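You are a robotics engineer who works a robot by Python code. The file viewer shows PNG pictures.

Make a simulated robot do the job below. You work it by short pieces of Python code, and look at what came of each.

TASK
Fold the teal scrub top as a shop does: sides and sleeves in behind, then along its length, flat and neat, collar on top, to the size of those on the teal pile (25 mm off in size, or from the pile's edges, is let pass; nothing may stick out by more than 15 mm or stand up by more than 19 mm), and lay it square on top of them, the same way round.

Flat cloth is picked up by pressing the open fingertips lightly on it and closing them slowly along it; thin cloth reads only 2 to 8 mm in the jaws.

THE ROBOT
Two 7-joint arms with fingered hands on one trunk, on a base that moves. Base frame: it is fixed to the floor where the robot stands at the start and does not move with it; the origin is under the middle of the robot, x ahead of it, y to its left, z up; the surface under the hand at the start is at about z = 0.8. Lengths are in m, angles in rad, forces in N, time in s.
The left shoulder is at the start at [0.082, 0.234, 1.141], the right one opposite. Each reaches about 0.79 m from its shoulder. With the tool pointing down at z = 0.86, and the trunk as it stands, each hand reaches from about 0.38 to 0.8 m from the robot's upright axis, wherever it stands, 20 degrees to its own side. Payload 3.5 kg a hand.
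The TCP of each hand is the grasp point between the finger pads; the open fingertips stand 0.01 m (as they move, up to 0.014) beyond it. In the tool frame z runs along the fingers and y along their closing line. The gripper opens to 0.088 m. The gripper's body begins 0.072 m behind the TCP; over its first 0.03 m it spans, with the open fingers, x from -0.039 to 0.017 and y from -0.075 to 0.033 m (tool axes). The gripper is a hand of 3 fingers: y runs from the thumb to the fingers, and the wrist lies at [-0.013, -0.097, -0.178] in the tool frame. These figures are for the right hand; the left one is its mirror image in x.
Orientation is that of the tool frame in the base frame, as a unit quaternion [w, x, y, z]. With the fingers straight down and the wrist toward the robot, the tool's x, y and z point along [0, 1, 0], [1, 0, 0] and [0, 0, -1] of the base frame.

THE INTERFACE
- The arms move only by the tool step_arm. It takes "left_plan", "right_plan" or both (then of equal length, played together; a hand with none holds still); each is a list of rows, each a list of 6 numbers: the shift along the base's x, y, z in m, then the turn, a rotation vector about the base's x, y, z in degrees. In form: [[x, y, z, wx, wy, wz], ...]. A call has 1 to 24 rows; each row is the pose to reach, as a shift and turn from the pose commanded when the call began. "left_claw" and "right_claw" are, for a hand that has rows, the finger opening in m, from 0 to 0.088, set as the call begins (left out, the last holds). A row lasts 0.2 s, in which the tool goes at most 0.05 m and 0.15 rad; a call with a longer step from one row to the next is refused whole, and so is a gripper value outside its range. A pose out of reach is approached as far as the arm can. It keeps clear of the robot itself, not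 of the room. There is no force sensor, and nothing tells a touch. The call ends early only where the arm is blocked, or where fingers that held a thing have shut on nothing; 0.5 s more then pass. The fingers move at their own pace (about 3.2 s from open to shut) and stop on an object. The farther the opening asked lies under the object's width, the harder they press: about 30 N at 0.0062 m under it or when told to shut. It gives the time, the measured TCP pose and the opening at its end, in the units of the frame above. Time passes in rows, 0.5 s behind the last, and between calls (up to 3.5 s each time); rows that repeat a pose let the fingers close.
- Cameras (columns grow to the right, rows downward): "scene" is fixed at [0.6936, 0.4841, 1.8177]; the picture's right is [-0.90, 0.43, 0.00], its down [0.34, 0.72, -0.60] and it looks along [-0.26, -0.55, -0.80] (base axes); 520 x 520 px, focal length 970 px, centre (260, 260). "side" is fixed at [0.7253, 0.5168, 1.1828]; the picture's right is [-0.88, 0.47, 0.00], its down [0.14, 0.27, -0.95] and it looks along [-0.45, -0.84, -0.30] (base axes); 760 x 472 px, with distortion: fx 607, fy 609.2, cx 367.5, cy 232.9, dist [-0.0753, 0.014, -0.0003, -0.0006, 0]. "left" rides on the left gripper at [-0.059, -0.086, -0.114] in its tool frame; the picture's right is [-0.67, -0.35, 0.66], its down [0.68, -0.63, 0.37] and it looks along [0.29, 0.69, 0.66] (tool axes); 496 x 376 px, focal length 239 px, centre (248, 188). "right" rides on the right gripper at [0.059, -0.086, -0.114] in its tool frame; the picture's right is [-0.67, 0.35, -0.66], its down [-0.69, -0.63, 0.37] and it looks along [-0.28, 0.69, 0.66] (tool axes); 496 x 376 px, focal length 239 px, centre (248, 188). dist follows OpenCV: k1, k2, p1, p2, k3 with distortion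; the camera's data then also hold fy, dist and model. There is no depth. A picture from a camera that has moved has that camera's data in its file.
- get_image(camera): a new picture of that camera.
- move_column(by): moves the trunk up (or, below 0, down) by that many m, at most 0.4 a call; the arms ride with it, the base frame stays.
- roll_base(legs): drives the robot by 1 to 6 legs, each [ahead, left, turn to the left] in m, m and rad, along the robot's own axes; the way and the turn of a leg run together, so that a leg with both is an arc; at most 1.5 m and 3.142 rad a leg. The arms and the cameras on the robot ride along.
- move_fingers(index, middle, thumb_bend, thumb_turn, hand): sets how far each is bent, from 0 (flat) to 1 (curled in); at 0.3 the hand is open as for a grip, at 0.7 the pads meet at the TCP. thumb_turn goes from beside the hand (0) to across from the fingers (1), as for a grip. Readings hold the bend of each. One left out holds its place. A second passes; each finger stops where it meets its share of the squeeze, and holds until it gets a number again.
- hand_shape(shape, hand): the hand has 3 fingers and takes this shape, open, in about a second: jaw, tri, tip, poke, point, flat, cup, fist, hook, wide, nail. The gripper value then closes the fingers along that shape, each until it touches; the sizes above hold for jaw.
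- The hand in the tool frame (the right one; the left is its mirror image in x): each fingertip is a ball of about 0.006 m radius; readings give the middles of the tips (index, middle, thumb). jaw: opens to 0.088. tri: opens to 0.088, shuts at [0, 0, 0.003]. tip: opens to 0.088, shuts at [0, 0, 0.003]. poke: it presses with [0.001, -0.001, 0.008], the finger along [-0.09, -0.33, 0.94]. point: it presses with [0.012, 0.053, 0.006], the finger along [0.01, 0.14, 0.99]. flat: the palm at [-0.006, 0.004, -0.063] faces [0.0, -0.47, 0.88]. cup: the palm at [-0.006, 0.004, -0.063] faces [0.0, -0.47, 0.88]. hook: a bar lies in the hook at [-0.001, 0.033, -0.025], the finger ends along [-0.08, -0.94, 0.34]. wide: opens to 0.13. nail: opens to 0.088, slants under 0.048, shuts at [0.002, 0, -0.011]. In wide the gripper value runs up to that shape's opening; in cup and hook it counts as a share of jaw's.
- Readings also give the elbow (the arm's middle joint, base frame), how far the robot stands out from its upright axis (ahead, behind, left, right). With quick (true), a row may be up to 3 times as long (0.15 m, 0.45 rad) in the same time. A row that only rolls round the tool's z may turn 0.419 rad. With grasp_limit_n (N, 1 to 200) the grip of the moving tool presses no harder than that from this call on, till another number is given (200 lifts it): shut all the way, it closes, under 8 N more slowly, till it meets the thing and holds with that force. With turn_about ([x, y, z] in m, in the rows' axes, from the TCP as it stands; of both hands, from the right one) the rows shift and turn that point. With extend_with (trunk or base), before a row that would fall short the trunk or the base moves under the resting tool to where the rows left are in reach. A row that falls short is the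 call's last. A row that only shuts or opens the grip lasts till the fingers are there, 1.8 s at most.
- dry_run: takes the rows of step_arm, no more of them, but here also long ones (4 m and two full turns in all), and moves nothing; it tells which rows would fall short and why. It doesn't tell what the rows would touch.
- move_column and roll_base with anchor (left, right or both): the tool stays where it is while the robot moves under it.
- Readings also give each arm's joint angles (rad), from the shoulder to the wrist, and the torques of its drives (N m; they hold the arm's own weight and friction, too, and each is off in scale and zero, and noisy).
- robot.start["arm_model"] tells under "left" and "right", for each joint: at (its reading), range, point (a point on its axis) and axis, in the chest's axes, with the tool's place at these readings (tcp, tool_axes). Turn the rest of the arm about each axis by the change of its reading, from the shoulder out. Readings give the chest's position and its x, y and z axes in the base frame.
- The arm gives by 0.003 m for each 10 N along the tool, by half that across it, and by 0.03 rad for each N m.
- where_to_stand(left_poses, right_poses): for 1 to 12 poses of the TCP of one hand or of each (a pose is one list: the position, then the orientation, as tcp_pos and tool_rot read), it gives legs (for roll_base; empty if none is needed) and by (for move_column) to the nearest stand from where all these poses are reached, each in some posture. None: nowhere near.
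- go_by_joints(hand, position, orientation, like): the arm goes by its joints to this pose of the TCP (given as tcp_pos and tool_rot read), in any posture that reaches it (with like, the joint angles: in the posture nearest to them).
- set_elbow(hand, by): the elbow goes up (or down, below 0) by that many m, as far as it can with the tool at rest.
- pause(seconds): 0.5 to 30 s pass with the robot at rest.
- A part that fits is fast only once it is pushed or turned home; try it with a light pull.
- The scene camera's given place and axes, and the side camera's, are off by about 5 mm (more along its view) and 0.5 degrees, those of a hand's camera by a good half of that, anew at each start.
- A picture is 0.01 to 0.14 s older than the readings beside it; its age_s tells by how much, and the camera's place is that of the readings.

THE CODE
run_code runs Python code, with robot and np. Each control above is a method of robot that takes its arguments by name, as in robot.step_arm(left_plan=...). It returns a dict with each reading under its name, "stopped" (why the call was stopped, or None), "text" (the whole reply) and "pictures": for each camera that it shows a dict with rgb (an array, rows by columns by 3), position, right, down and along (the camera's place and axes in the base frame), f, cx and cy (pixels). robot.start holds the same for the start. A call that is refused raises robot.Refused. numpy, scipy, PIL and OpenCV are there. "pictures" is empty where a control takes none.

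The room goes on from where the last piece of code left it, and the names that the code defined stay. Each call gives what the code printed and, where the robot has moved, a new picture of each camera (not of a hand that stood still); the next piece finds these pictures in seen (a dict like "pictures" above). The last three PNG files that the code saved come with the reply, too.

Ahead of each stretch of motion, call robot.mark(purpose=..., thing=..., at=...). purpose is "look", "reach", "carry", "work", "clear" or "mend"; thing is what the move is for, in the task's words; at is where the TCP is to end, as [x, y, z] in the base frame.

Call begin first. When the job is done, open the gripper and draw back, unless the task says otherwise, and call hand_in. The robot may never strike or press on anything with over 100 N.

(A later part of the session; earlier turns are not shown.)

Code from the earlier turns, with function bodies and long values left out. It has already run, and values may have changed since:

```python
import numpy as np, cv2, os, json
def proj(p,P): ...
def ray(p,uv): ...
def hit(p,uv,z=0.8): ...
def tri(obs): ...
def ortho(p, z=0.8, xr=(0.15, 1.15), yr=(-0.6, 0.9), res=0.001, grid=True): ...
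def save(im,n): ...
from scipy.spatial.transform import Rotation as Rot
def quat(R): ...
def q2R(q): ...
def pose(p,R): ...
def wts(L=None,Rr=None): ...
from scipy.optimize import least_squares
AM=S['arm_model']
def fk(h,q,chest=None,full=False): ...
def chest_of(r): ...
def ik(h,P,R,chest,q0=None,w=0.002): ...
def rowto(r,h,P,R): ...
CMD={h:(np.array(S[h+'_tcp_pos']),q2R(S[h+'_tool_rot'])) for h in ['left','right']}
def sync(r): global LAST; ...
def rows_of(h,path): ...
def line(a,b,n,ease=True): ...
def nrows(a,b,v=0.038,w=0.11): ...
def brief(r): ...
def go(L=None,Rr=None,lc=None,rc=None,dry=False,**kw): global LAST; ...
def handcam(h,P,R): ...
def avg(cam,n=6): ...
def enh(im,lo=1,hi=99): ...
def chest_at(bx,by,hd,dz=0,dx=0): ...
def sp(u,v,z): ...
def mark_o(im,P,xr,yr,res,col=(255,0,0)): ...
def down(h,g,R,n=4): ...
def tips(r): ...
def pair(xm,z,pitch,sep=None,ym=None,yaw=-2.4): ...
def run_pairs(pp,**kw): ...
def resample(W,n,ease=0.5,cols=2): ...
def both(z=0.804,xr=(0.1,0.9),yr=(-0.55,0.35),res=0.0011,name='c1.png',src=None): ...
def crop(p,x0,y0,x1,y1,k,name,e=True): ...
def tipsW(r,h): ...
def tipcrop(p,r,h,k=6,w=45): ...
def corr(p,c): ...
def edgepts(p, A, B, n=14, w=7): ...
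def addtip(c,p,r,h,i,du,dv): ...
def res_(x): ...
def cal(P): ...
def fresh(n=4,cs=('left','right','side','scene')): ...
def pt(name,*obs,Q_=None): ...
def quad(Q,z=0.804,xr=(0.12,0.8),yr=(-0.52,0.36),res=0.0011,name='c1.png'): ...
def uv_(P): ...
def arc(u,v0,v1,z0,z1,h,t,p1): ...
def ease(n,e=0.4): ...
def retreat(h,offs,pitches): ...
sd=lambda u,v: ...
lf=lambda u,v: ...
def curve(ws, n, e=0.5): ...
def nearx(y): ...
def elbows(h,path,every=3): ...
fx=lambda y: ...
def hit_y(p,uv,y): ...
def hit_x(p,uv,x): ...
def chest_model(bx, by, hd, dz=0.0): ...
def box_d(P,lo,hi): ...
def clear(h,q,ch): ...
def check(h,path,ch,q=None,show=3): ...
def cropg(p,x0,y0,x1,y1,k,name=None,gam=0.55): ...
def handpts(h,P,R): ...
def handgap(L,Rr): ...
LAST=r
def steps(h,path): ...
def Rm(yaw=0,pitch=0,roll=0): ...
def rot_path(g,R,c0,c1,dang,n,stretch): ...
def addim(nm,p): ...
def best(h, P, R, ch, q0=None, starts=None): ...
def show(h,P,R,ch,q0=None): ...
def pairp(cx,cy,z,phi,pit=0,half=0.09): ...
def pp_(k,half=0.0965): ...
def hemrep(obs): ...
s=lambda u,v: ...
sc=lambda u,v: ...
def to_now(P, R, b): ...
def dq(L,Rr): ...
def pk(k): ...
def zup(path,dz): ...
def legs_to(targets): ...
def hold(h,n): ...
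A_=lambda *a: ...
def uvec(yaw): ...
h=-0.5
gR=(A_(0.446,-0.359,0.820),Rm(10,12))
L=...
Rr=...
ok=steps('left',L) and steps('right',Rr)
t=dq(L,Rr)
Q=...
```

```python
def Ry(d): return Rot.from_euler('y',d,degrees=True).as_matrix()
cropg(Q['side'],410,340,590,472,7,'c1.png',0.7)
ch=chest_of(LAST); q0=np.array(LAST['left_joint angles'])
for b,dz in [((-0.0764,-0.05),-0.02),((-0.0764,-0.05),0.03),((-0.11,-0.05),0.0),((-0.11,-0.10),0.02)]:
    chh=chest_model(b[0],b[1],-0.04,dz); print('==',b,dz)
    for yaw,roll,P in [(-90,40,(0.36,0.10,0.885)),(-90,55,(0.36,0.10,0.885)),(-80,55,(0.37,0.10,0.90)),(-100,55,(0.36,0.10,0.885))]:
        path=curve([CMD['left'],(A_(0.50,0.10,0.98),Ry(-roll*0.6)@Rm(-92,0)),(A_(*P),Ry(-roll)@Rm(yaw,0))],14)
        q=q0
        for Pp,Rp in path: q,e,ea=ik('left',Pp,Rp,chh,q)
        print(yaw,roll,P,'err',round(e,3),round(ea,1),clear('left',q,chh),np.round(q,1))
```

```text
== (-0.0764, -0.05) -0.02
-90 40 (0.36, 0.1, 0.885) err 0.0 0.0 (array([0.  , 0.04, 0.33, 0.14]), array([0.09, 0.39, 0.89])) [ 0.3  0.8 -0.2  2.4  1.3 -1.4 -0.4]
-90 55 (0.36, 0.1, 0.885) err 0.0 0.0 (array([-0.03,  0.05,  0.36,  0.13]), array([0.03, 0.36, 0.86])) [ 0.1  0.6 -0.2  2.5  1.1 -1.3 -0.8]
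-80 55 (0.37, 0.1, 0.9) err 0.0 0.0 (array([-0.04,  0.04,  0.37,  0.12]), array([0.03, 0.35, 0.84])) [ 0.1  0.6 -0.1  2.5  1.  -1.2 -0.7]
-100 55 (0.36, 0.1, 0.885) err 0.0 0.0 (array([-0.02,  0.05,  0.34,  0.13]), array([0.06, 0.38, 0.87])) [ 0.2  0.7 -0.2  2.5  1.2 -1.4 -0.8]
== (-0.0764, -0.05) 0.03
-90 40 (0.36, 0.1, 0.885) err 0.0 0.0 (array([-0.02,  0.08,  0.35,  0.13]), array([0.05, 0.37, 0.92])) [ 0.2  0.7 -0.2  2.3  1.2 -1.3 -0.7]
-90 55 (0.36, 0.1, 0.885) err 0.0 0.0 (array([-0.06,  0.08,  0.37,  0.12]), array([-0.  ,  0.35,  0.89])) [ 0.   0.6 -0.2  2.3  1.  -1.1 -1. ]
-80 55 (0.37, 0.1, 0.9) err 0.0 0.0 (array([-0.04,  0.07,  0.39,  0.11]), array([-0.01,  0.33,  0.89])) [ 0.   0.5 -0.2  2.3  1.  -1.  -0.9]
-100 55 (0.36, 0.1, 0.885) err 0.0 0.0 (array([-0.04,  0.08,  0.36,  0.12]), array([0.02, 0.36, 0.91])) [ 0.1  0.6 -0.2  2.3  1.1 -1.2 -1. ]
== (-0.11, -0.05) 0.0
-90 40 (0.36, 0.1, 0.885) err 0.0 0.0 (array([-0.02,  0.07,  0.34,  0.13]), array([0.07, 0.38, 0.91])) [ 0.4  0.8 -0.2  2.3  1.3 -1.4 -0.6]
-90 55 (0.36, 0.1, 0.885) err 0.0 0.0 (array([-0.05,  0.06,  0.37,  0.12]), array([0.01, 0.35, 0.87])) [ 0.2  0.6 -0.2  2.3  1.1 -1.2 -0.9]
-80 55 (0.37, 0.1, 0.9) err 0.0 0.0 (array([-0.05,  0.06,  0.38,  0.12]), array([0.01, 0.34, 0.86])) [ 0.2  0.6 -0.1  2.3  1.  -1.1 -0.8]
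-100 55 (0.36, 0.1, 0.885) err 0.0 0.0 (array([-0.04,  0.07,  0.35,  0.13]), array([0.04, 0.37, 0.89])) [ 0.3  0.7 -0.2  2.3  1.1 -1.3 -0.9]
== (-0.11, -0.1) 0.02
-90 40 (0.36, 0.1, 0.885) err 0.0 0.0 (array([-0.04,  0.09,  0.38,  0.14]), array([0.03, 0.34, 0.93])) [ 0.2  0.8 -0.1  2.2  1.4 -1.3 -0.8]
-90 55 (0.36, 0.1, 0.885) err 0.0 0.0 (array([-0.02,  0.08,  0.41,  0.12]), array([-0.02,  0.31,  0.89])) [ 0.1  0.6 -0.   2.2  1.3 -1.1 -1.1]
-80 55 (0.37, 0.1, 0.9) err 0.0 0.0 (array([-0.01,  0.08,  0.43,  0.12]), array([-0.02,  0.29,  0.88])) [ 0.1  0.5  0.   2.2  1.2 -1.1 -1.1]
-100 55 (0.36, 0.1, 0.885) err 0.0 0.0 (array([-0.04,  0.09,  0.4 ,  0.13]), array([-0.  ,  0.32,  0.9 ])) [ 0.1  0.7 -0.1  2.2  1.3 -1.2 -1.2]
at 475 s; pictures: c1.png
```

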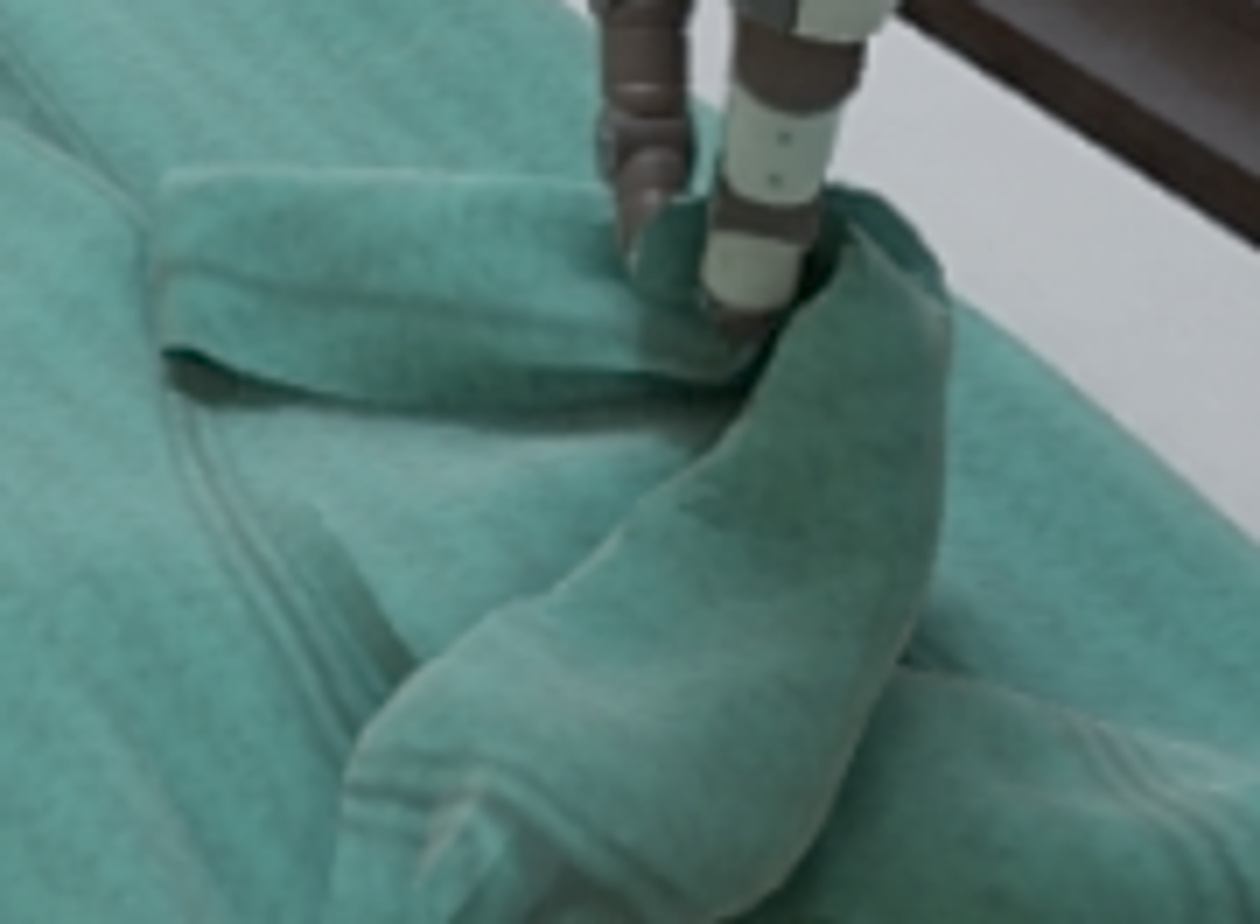

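```python
def ik_elb(h,P,R,ch,q0,ez):
    rg=np.array(AM[h]['range'])
    def f(q):
        p,T,pts=fk(h,q,ch,True)
        return np.r_[p-P,0.2*Rot.from_matrix(T@R.T).as_rotvec(),0.3*(pts[3][2]-ez),0.001*(q-q0)]
    return least_squares(f,np.clip(q0,rg[:,0]+0.021,rg[:,1]-0.021),bounds=(rg[:,0]+0.02,rg[:,1]-0.02)).x
ch=chest_of(LAST)
top=(A_(0.515,0.10,0.982),Ry(-20)@Rm(-90,0))
up=curve([CMD['left'],(A_(0.42,0.104,0.94),Ry(-8)@Rm(-105,0)),top],12)
q1=check('left',up,ch,show=4)
for dzb in [0.0,0.08,0.14]:
    e0=fk('left',q1,ch,True)[2][3][2]
    q=ik_elb('left',*top,ch,q1,e0+dzb)
    dn=curve([top,(A_(0.44,0.10,0.955),Ry(-38)@Rm(-88,0)),(A_(0.365,0.10,0.888),Ry(-52)@Rm(-85,0))],12)
    print('--',dzb); check('left',dn,ch,q,show=4)
```

```text
left [0.35 0.11 0.88] err 0.0 0.0 elb [0.21 0.38 0.98] clr [0.07 0.1  0.34 0.14] q [ 0.9  0.9 -0.5  1.9  2.4 -1.9 -0.5]
   left [0.4  0.1  0.93] err 0.0 0.0 elb [0.23 0.38 1.01] clr [0.08 0.12 0.34 0.14] q [ 1.   1.  -0.5  1.8  2.3 -1.9 -0.4]
   left [0.47 0.1  0.97] err 0.0 0.0 elb [0.25 0.36 1.02] clr [0.1  0.13 0.36 0.13] q [ 1.1  0.9 -0.4  1.7  2.1 -1.8 -0.4]
   left [0.52 0.1  0.98] err 0.0 0.0 elb [0.26 0.34 1.02] clr [0.1  0.13 0.38 0.13] q [ 1.1  0.9 -0.4  1.6  2.  -1.7 -0.4]
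left worst clear (cab,tab,wall,body) [0.07 0.1  0.34 0.13] maxerr 0.0
-- 0.0
   left [0.51 0.1  0.98] err 0.0 0.0 elb [0.25 0.35 1.01] clr [0.1  0.13 0.37 0.13] q [ 1.1  0.9 -0.4  1.7  1.9 -1.7 -0.4]
   left [0.45 0.1  0.96] err 0.0 0.0 elb [0.2  0.38 0.96] clr [0.06 0.08 0.34 0.14] q [ 0.8  0.9 -0.2  2.1  1.7 -1.5 -0.4]
   left [0.39 0.1  0.92] err 0.0 0.0 elb [0.11 0.38 0.9 ] clr [0.02 0.04 0.34 0.14] q [ 0.4  0.8 -0.1  2.4  1.3 -1.4 -0.5]
   left [0.36 0.1  0.89] err 0.0 0.0 elb [0.04 0.37 0.86] clr [-0.03  0.05  0.35  0.13] q [ 0.2  0.7 -0.2  2.5  1.1 -1.2 -0.7]
left worst clear (cab,tab,wall,body) [-0.03  0.04  0.34  0.13] maxerr 0.0
-- 0.08
   left [0.51 0.1  0.98] err 0.0 0.0 elb [0.24 0.39 1.1 ] clr [0.11 0.21 0.33 0.14] q [ 1.3  1.1 -0.8  1.7  2.1 -1.2 -0.6]
   left [0.45 0.1  0.96] err 0.0 0.0 elb [0.19 0.43 1.09] clr [0.08 0.19 0.29 0.16] q [ 1.1  1.3 -0.8  2.1  1.6 -0.9 -0.4]
   left [0.39 0.1  0.92] err 0.0 0.0 elb [0.14 0.45 1.04] clr [0.04 0.13 0.27 0.17] q [ 0.7  1.3 -0.6  2.4  1.  -0.8 -0.1]
   left [0.36 0.1  0.89] err 0.0 0.0 elb [0.1  0.45 0.99] clr [0.   0.09 0.27 0.16] q [ 0.4  1.2 -0.6  2.5  0.6 -0.8 -0.1]
left worst clear (cab,tab,wall,body) [0.   0.09 0.27 0.14] maxerr 0.0
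-- 0.14
   left [0.51 0.1  0.98] err 0.0 0.0 elb [0.24 0.39 1.16] clr [0.12 0.22 0.33 0.14] q [ 1.6  1.3 -1.3  1.7  2.2 -1.  -0.7]
   left [0.45 0.1  0.96] err 0.0 0.0 elb [0.19 0.43 1.16] clr [0.11 0.19 0.29 0.15] q [ 1.5  1.4 -1.3  2.1  1.6 -0.6 -0.4]
   left [0.39 0.1  0.92] err 0.0 0.0 elb [0.15 0.45 1.11] clr [0.07 0.13 0.27 0.17] q [ 1.   1.5 -1.1  2.4  0.7 -0.6  0.1]
   left [0.36 0.1  0.89] err 0.0 0.1 elb [0.11 0.46 1.02] clr [0.02 0.09 0.26 0.16] q [ 0.5  1.3 -0.7  2.5  0.5 -0.7  0. ]
left worst clear (cab,tab,wall,body) [0.02 0.09 0.26 0.14] maxerr 0.0005
at 475 s; pictures: none, as the robot has not moved
```

```python
robot.mark(purpose='mend',thing='far sleeve of the teal scrub top, drawn in too far',at=[0.515,0.10,0.982])
up=curve([CMD['left'],(A_(0.42,0.104,0.945),Ry(-8)@Rm(-105,0)),top],12)
Rr=line(CMD['right'],(A_(0.415,-0.378,0.845),Rm(20,18)),12)
ok=steps('left',up) and steps('right',Rr); t=dq(up,Rr); print(ok,t)
if ok and 'every row' in t:
    r=go(up,Rr)
    r=robot.set_elbow(hand='left',by=0.14); LAST=r; brief(r)
    Q=fresh(4)
    quad(Q,0.81,(0.15,0.66),(-0.44,0.36),0.001,'c1.png')
    cropg(Q['left'],0,0,496,376,3,'c2.png',0.7); cropg(Q['side'],200,220,600,472,3,'c3.png',0.7)
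```

```text
left 12 max step 0.021 0.07
right 12 max step 0.002 0.0
True every row is in reach
stopped: None t 477.7
  left [0.5151 0.1002 0.9807] w 0.0 q [ 1.11  0.87 -0.39  1.61  2.   -1.71 -0.39] elb [0.257, 0.346, 1.022] tq [11.67, 4.95, 5.22, 1.94, 0.2, 0.24, 0.04]
  right [ 0.4152 -0.3768  0.845 ] w 0.0 q [ 1.05  1.65 -1.36  2.12  0.24 -0.4   1.58] elb [0.08, -0.582, 1.138] tq [6.47, 7.95, 5.86, 0.29, -0.17, -0.05, 0.0]
  base [-0.0764, -0.0498, -0.04] chest [-0.0451, -0.0533, 1.1093] [0.9811, -0.0369, -0.1899] [-0.189, 0.266] [0.6, 0.24, 0.49, 0.6]
stopped: None t 479.5
  left [0.5156 0.1013 0.9812] w 0.0 q [ 1.57  1.22 -1.24  1.63  2.27 -1.05 -0.73] elb [0.243, 0.382, 1.155] tq [11.48, 3.38, 6.47, -1.09, 0.26, 0.14, 0.06]
  right [ 0.4151 -0.3767  0.845 ] w 0.0 q [ 1.04  1.64 -1.36  2.12  0.24 -0.4   1.58] elb [0.081, -0.582, 1.138] tq [7.13, 8.59, 5.8, 0.46, -0.07, -0.06, -0.05]
  base [-0.0764, -0.0498, -0.04] chest [-0.0458, -0.0531, 1.1104] [0.9814, -0.0368, -0.1882] [-0.189, 0.266] [0.6, 0.24, 0.51, 0.6]
at 480 s; pictures: scene, right, left, side, c1.png, c2.png, c3.png
```

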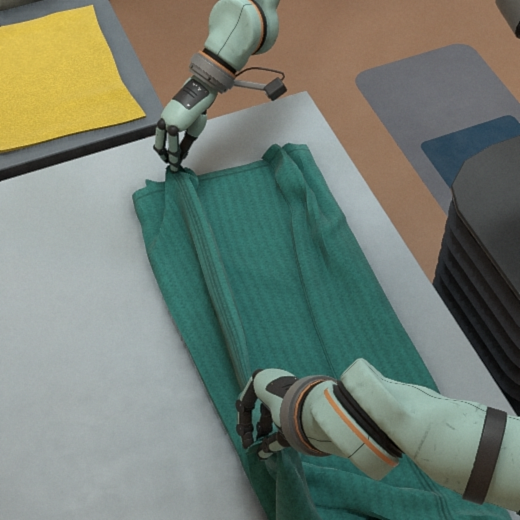

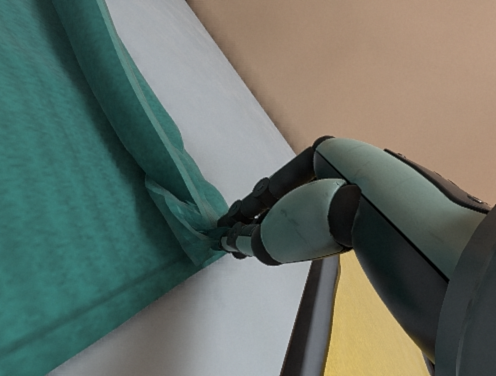

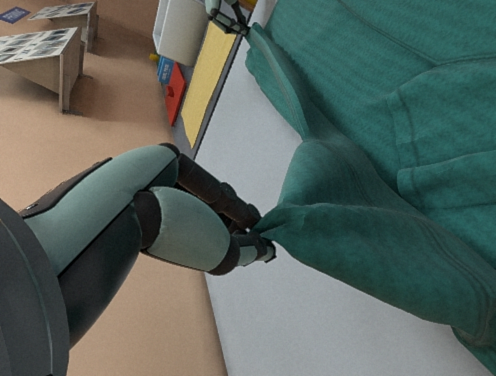

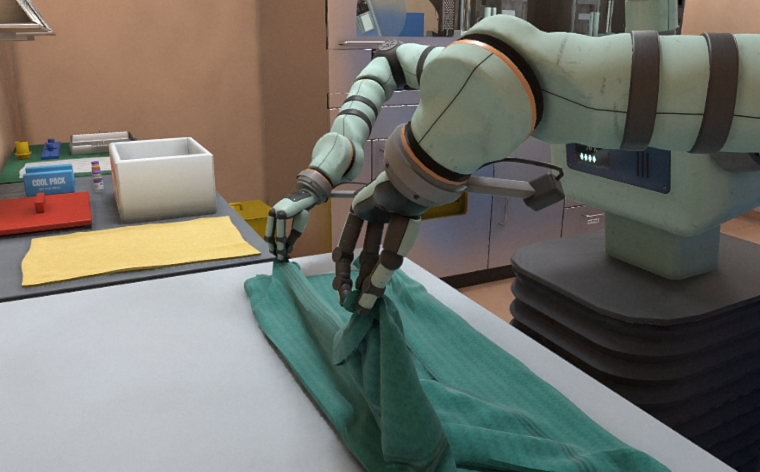

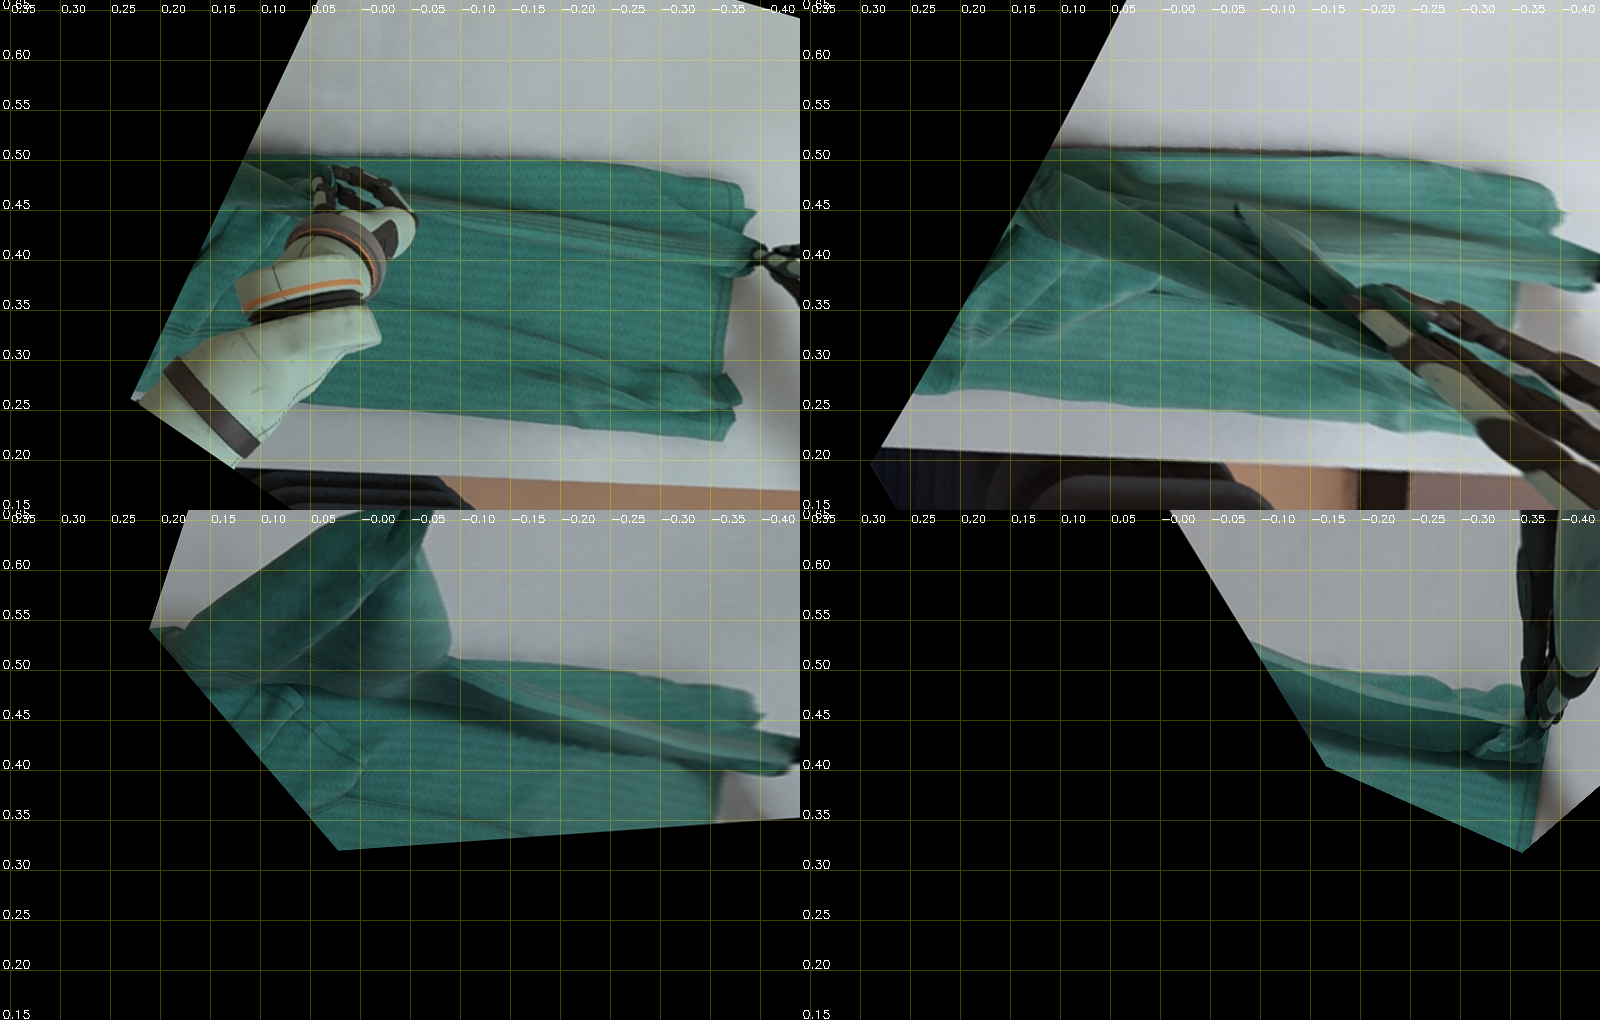

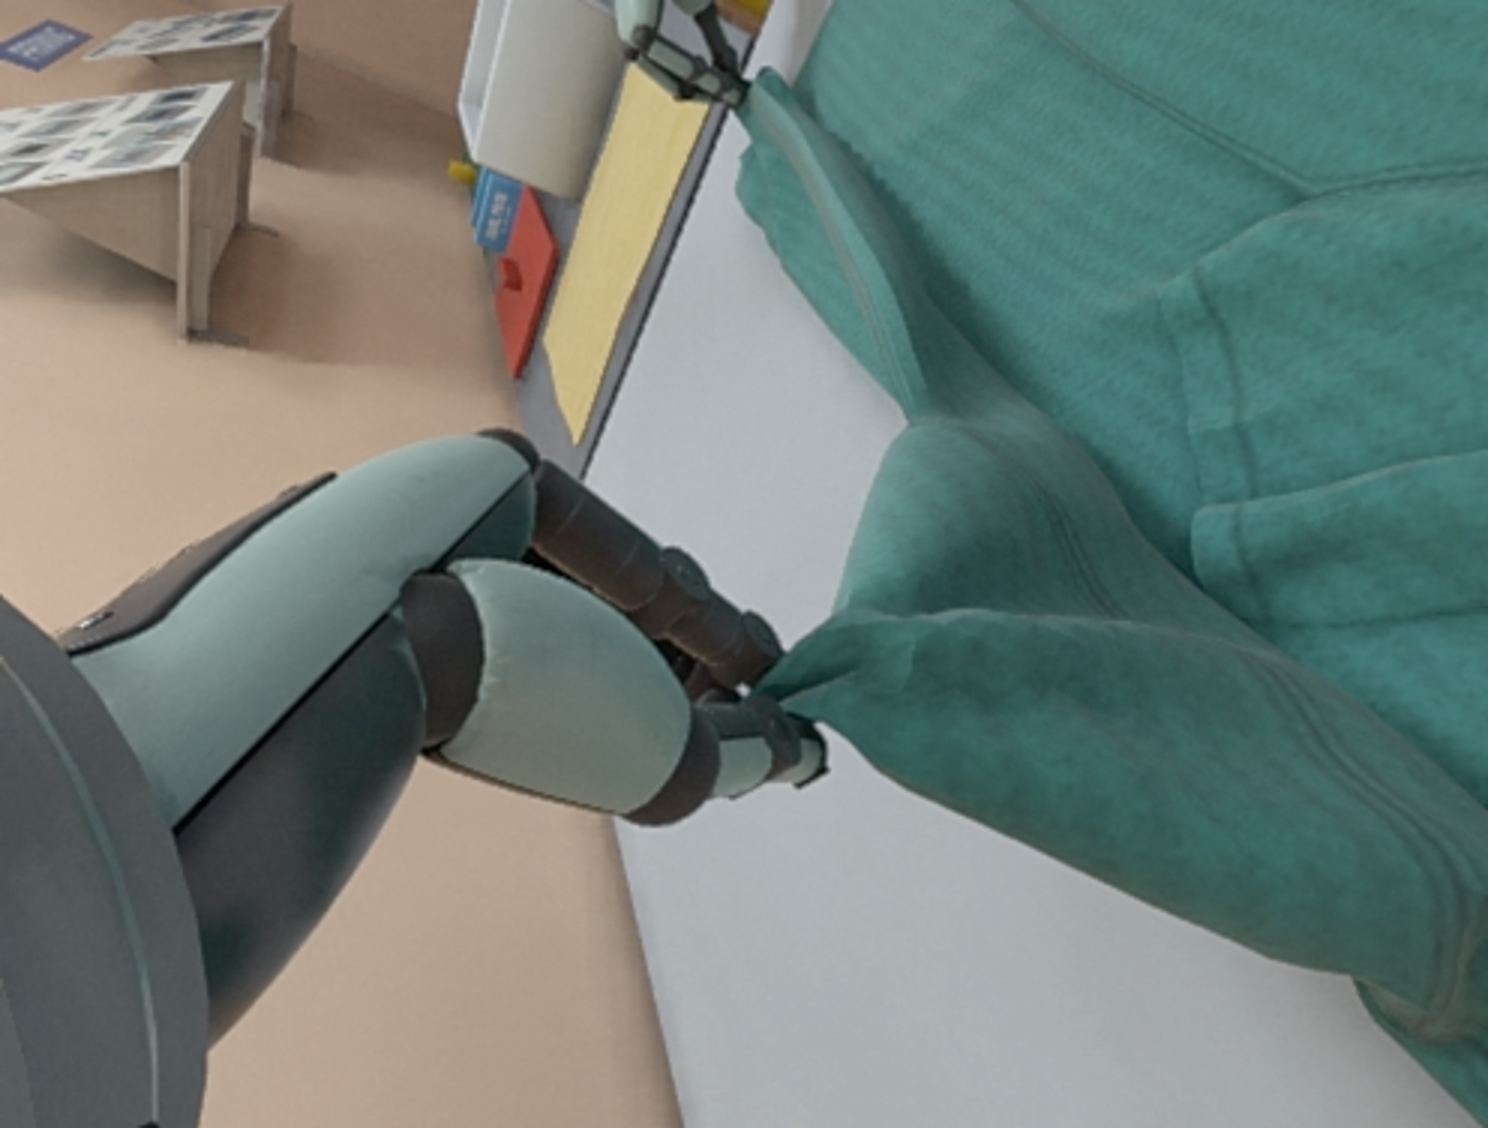

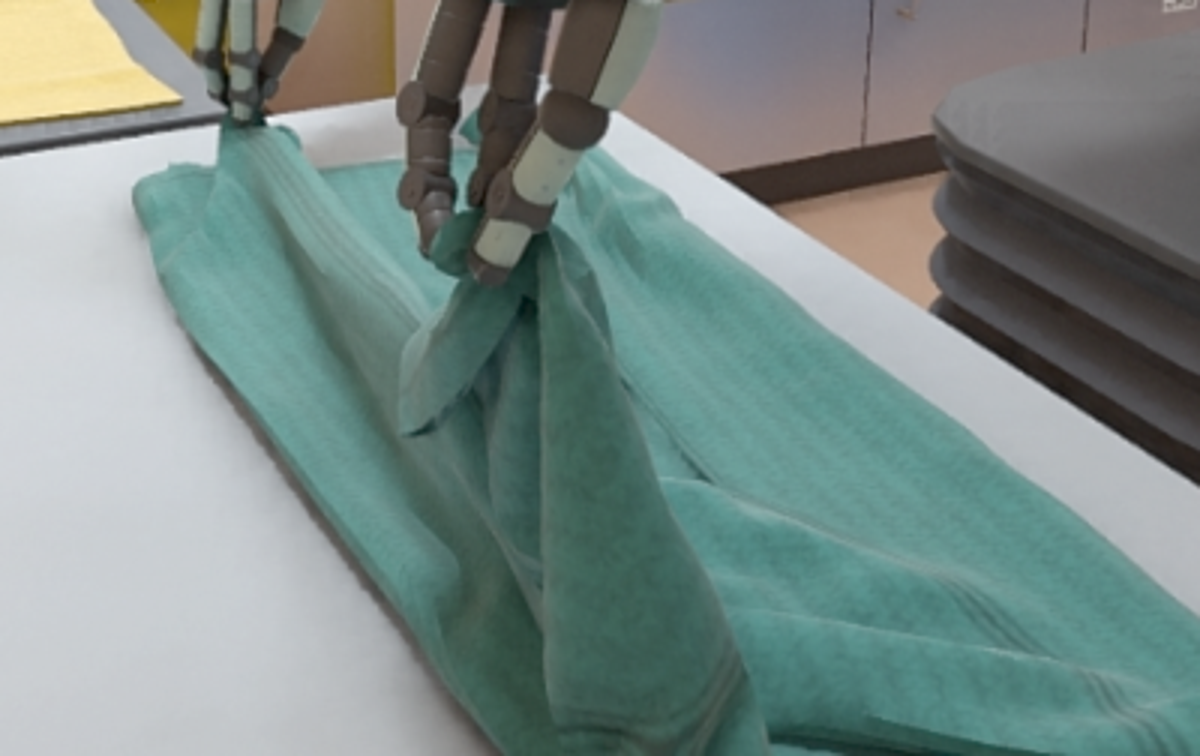

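```python
out=(A_(0.56,0.105,0.988),Ry(-22)@Rm(-88,0))
end=(A_(0.385,0.105,0.895),Ry(-46)@Rm(-82,0))
L=line(CMD['left'],out,4)+curve([out,(A_(0.50,0.105,0.978),Ry(-32)@Rm(-86,0)),(A_(0.44,0.105,0.942),Ry(-40)@Rm(-84,0)),end],14)
Rr=[CMD['right']]*4+line(CMD['right'],(A_(0.412,-0.378,0.835),Rm(20,18)),14)
ok=steps('left',L) and steps('right',Rr); t=dq(L,Rr); print(ok,t)
check('left',L,chest_of(LAST),show=4)
if ok and 'every row' in t:
    robot.mark(purpose='work',thing='fold the far side and sleeve of the teal scrub top in',at=[0.385,0.105,0.895])
    r=go(L,Rr)
    Q=fresh(4)
    quad(Q,0.81,(0.15,0.66),(-0.44,0.36),0.001,'c1.png')
    cropg(Q['left'],0,0,496,376,3,'c2.png',0.7); cropg(Q['side'],340,280,640,472,5,'c3.png',0.7)
```

```text
left 18 max step 0.019 0.045
right 18 max step 0.001 0.0
True every row is in reach
   left [0.52 0.1  0.98] err 0.0 0.0 elb [0.25 0.38 1.15] clr [0.12 0.23 0.34 0.14] q [ 1.6  1.2 -1.2  1.6  2.3 -1.  -0.7]
   left [0.55 0.1  0.99] err 0.0 0.0 elb [0.26 0.37 1.15] clr [0.13 0.23 0.35 0.13] q [ 1.6  1.2 -1.2  1.5  2.2 -1.  -0.8]
   left [0.5  0.1  0.98] err 0.0 0.0 elb [0.21 0.41 1.15] clr [0.11 0.21 0.31 0.15] q [ 1.5  1.4 -1.3  1.9  1.8 -0.7 -0.6]
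   left [0.43 0.1  0.94] err 0.0 0.0 elb [0.17 0.44 1.13] clr [0.09 0.16 0.28 0.16] q [ 1.2  1.5 -1.1  2.3  1.1 -0.6 -0.1]
   left [0.39 0.1  0.9 ] err 0.0 0.0 elb [0.14 0.46 1.09] clr [0.06 0.11 0.26 0.17] q [ 0.9  1.5 -1.   2.4  0.6 -0.6  0.2]
   left [0.38 0.1  0.9 ] err 0.0 0.0 elb [0.14 0.46 1.08] clr [0.06 0.11 0.26 0.17] q [ 0.8  1.4 -1.   2.4  0.6 -0.6  0.2]
left worst clear (cab,tab,wall,body) [0.06 0.11 0.26 0.13] maxerr 0.0
stopped: None t 484.0
  left [0.3848 0.1061 0.894 ] w 0.0 q [ 0.88  1.48 -1.02  2.45  0.51 -0.64  0.31] elb [0.141, 0.458, 1.091] tq [5.87, 5.21, 4.8, 1.45, 0.03, 0.08, 0.05]
  right [ 0.4123 -0.3766  0.8352] w 0.0 q [ 1.    1.63 -1.33  2.12  0.19 -0.41  1.61] elb [0.081, -0.583, 1.13] tq [6.36, 8.11, 5.84, 0.3, -0.12, -0.15, -0.04]
  base [-0.0764, -0.0498, -0.04] chest [-0.0461, -0.0528, 1.1092] [0.9813, -0.037, -0.1891] [-0.189, 0.266] [0.53, 0.24, 0.58, 0.6]
at 484 s; pictures: scene, right, left, side, c1.png, c2.png, c3.png
```

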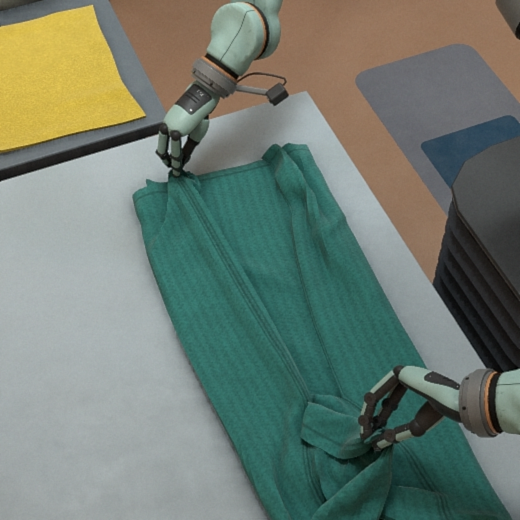

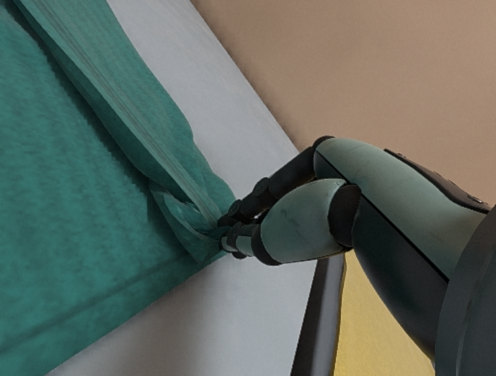

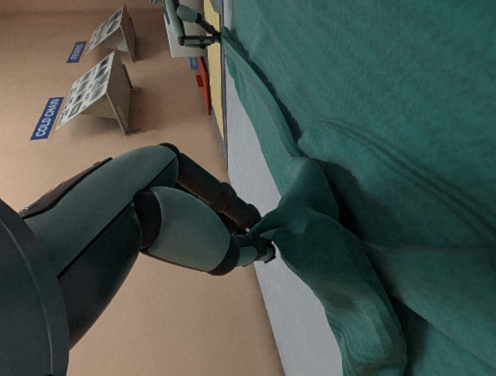

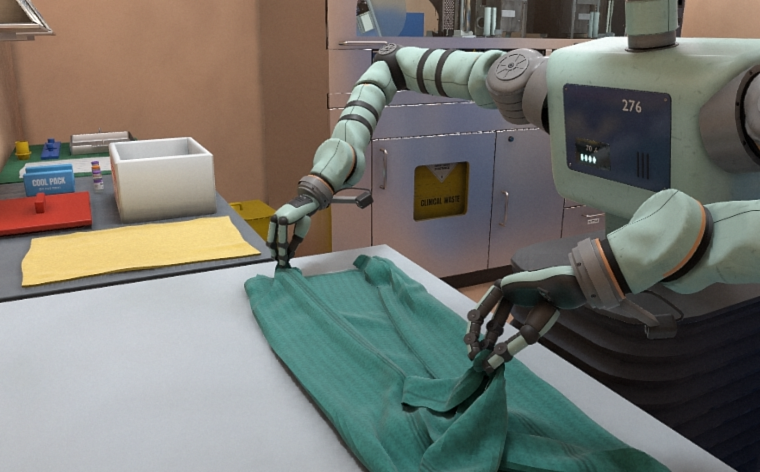

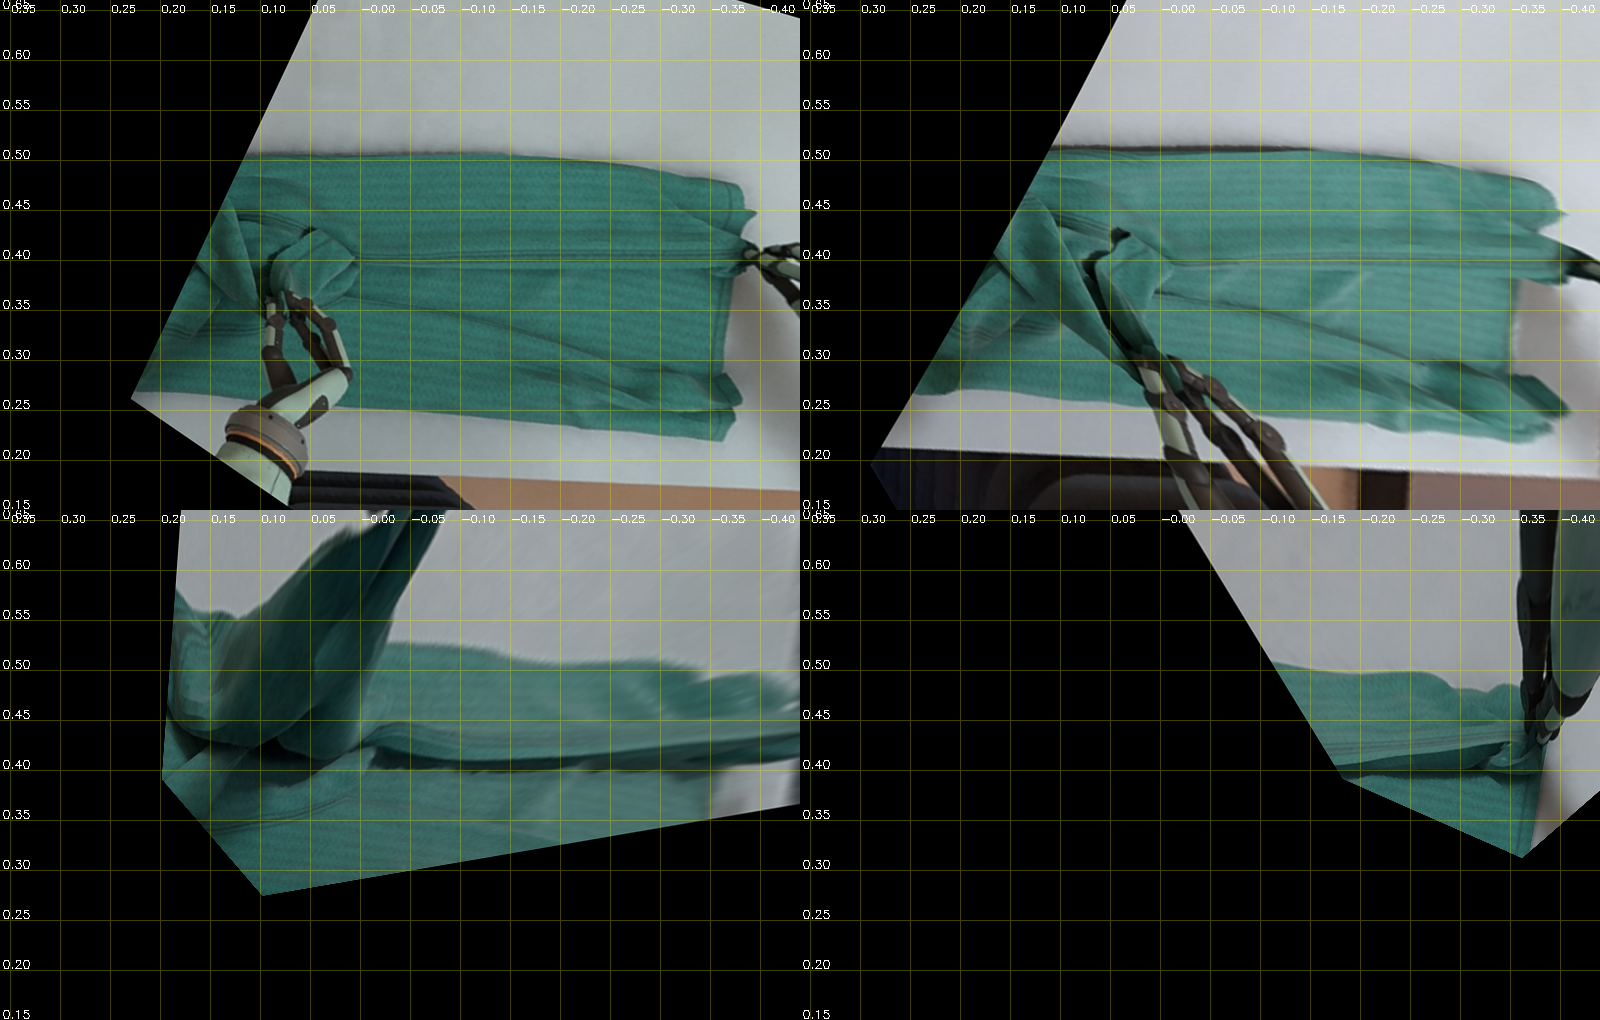

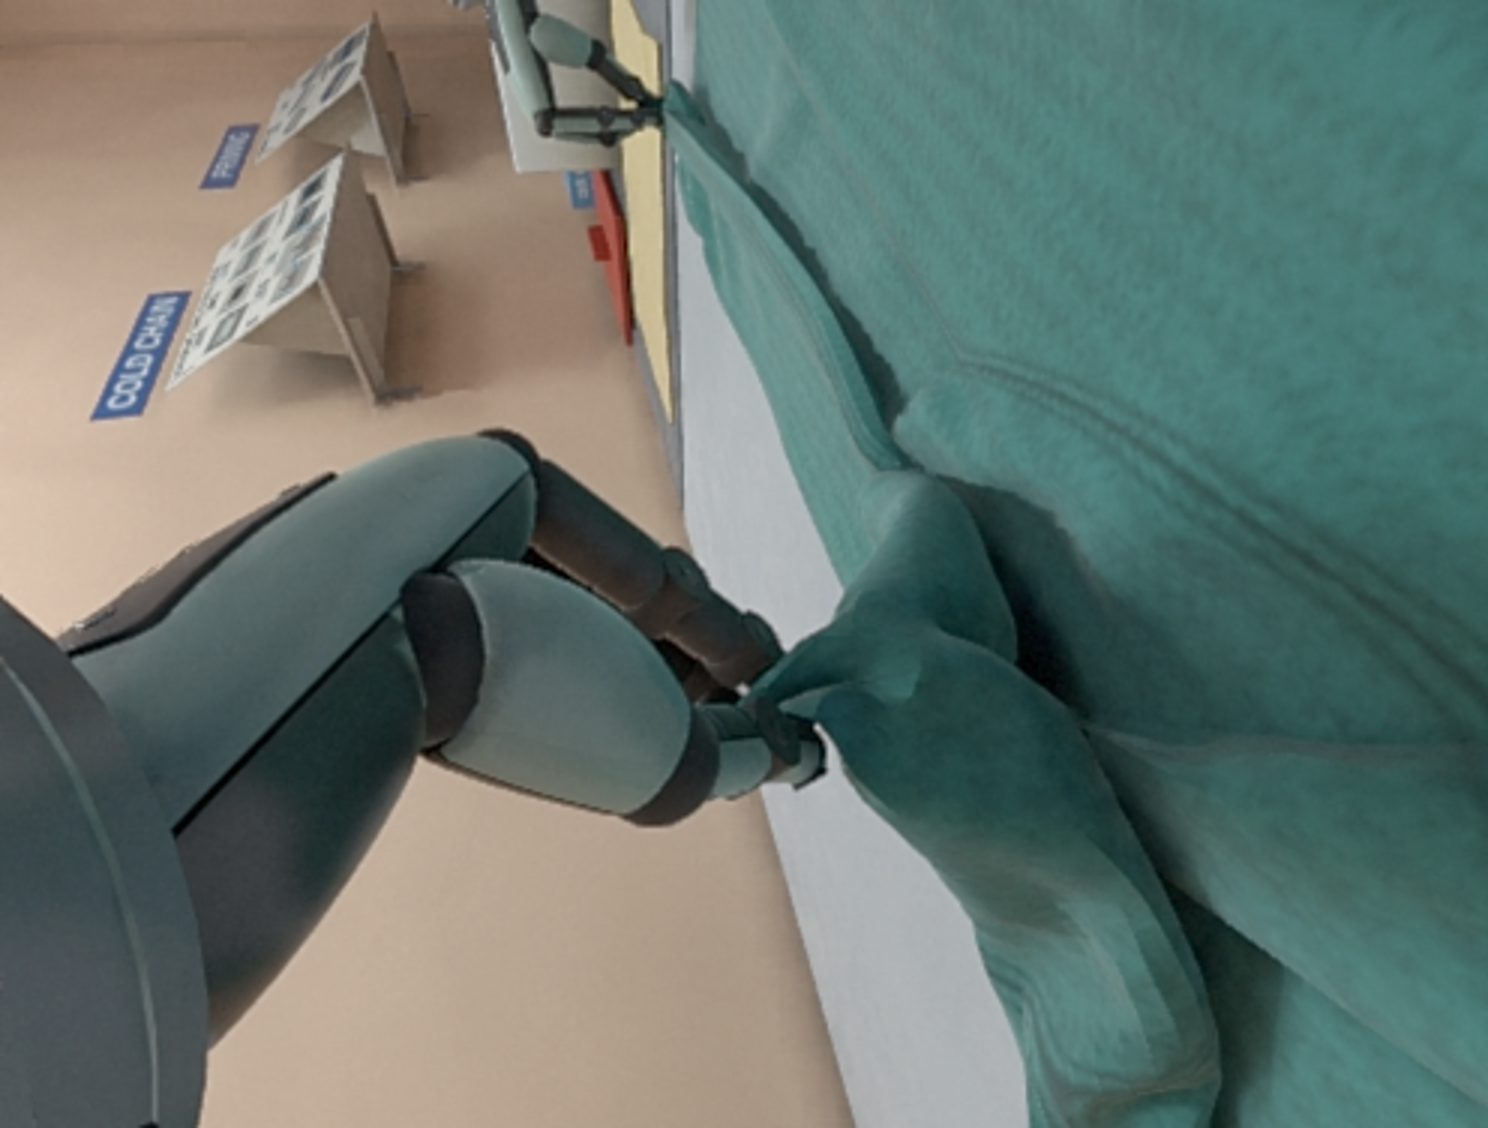

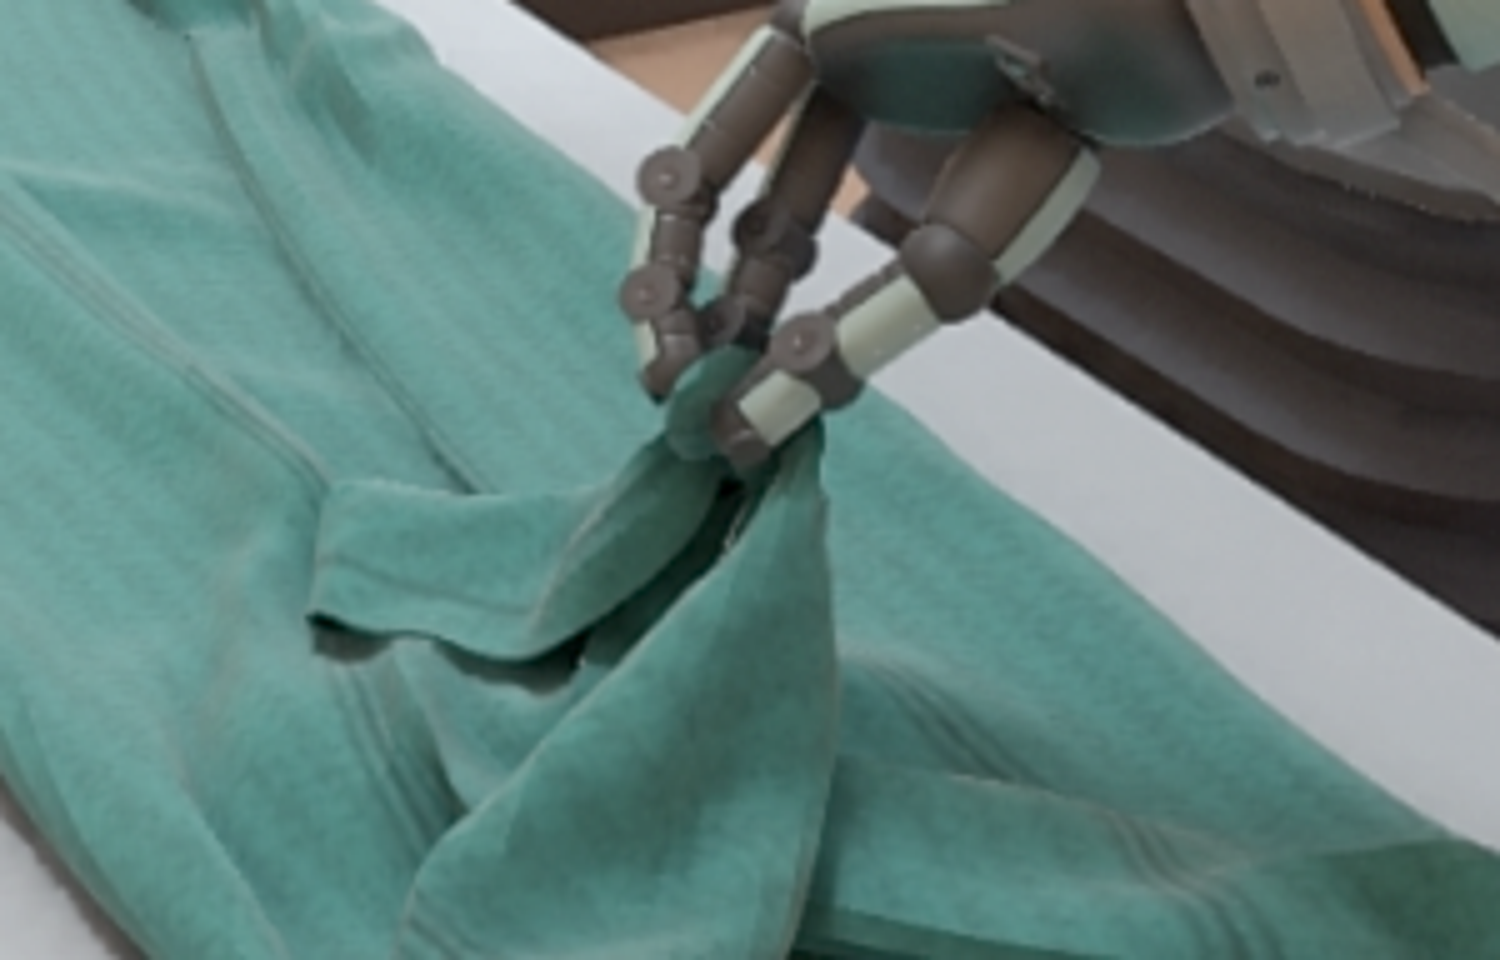

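```python
e=(A_(0.352,0.12,0.848),Ry(-40)@Rm(-88,0))
L=line(CMD['left'],e,6)
eR=(A_(0.408,-0.378,0.826),Rm(20,20))
Rr=line(CMD['right'],eR,6)
t=dq(L,Rr); print(t); check('left',L,chest_of(LAST),show=2)
if 'every row' in t:
    r=go(L,Rr)
    Q=fresh(3)
    quad(Q,0.81,(0.15,0.66),(-0.44,0.36),0.001,'c1.png')
    cropg(Q['scene'],270,350,480,520,6,'c2.png',0.7); cropg(Q['side'],340,280,640,472,5,'c3.png',0.7)
```

```text
every row is in reach
   left [0.38 0.11 0.89] err 0.0 0.0 elb [0.14 0.46 1.09] clr [0.06 0.1  0.26 0.17] q [ 0.9  1.5 -1.   2.4  0.5 -0.6  0.3]
   left [0.37 0.11 0.87] err 0.0 0.0 elb [0.14 0.46 1.09] clr [0.06 0.09 0.26 0.17] q [ 0.9  1.5 -1.1  2.4  0.5 -0.6  0.2]
   left [0.36 0.12 0.85] err 0.0 0.0 elb [0.13 0.46 1.09] clr [0.06 0.08 0.26 0.17] q [ 0.9  1.5 -1.1  2.4  0.5 -0.6  0.2]
   left [0.35 0.12 0.85] err 0.0 0.0 elb [0.13 0.46 1.09] clr [0.06 0.07 0.26 0.17] q [ 0.9  1.5 -1.2  2.4  0.6 -0.5  0.2]
left worst clear (cab,tab,wall,body) [0.06 0.07 0.26 0.17] maxerr 0.0
stopped: None t 485.8
  left [0.3519 0.1219 0.8469] w 0.0 q [ 0.86  1.52 -1.14  2.44  0.55 -0.54  0.16] elb [0.131, 0.463, 1.095] tq [5.54, 4.8, 4.4, 1.85, 0.06, 0.07, 0.02]
  right [ 0.4076 -0.3765  0.826 ] w 0.0 q [ 0.87  1.62 -1.24  2.11  0.04 -0.41  1.72] elb [0.074, -0.585, 1.119] tq [6.38, 9.53, 5.76, 0.65, -0.07, -0.08, -0.06]
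  base [-0.0764, -0.0498, -0.04] chest [-0.0461, -0.0528, 1.1092] [0.9813, -0.037, -0.189] [-0.189, 0.266] [0.52, 0.24, 0.59, 0.6]
at 486 s; pictures: scene, right, left, side, c1.png, c2.png, c3.png
```

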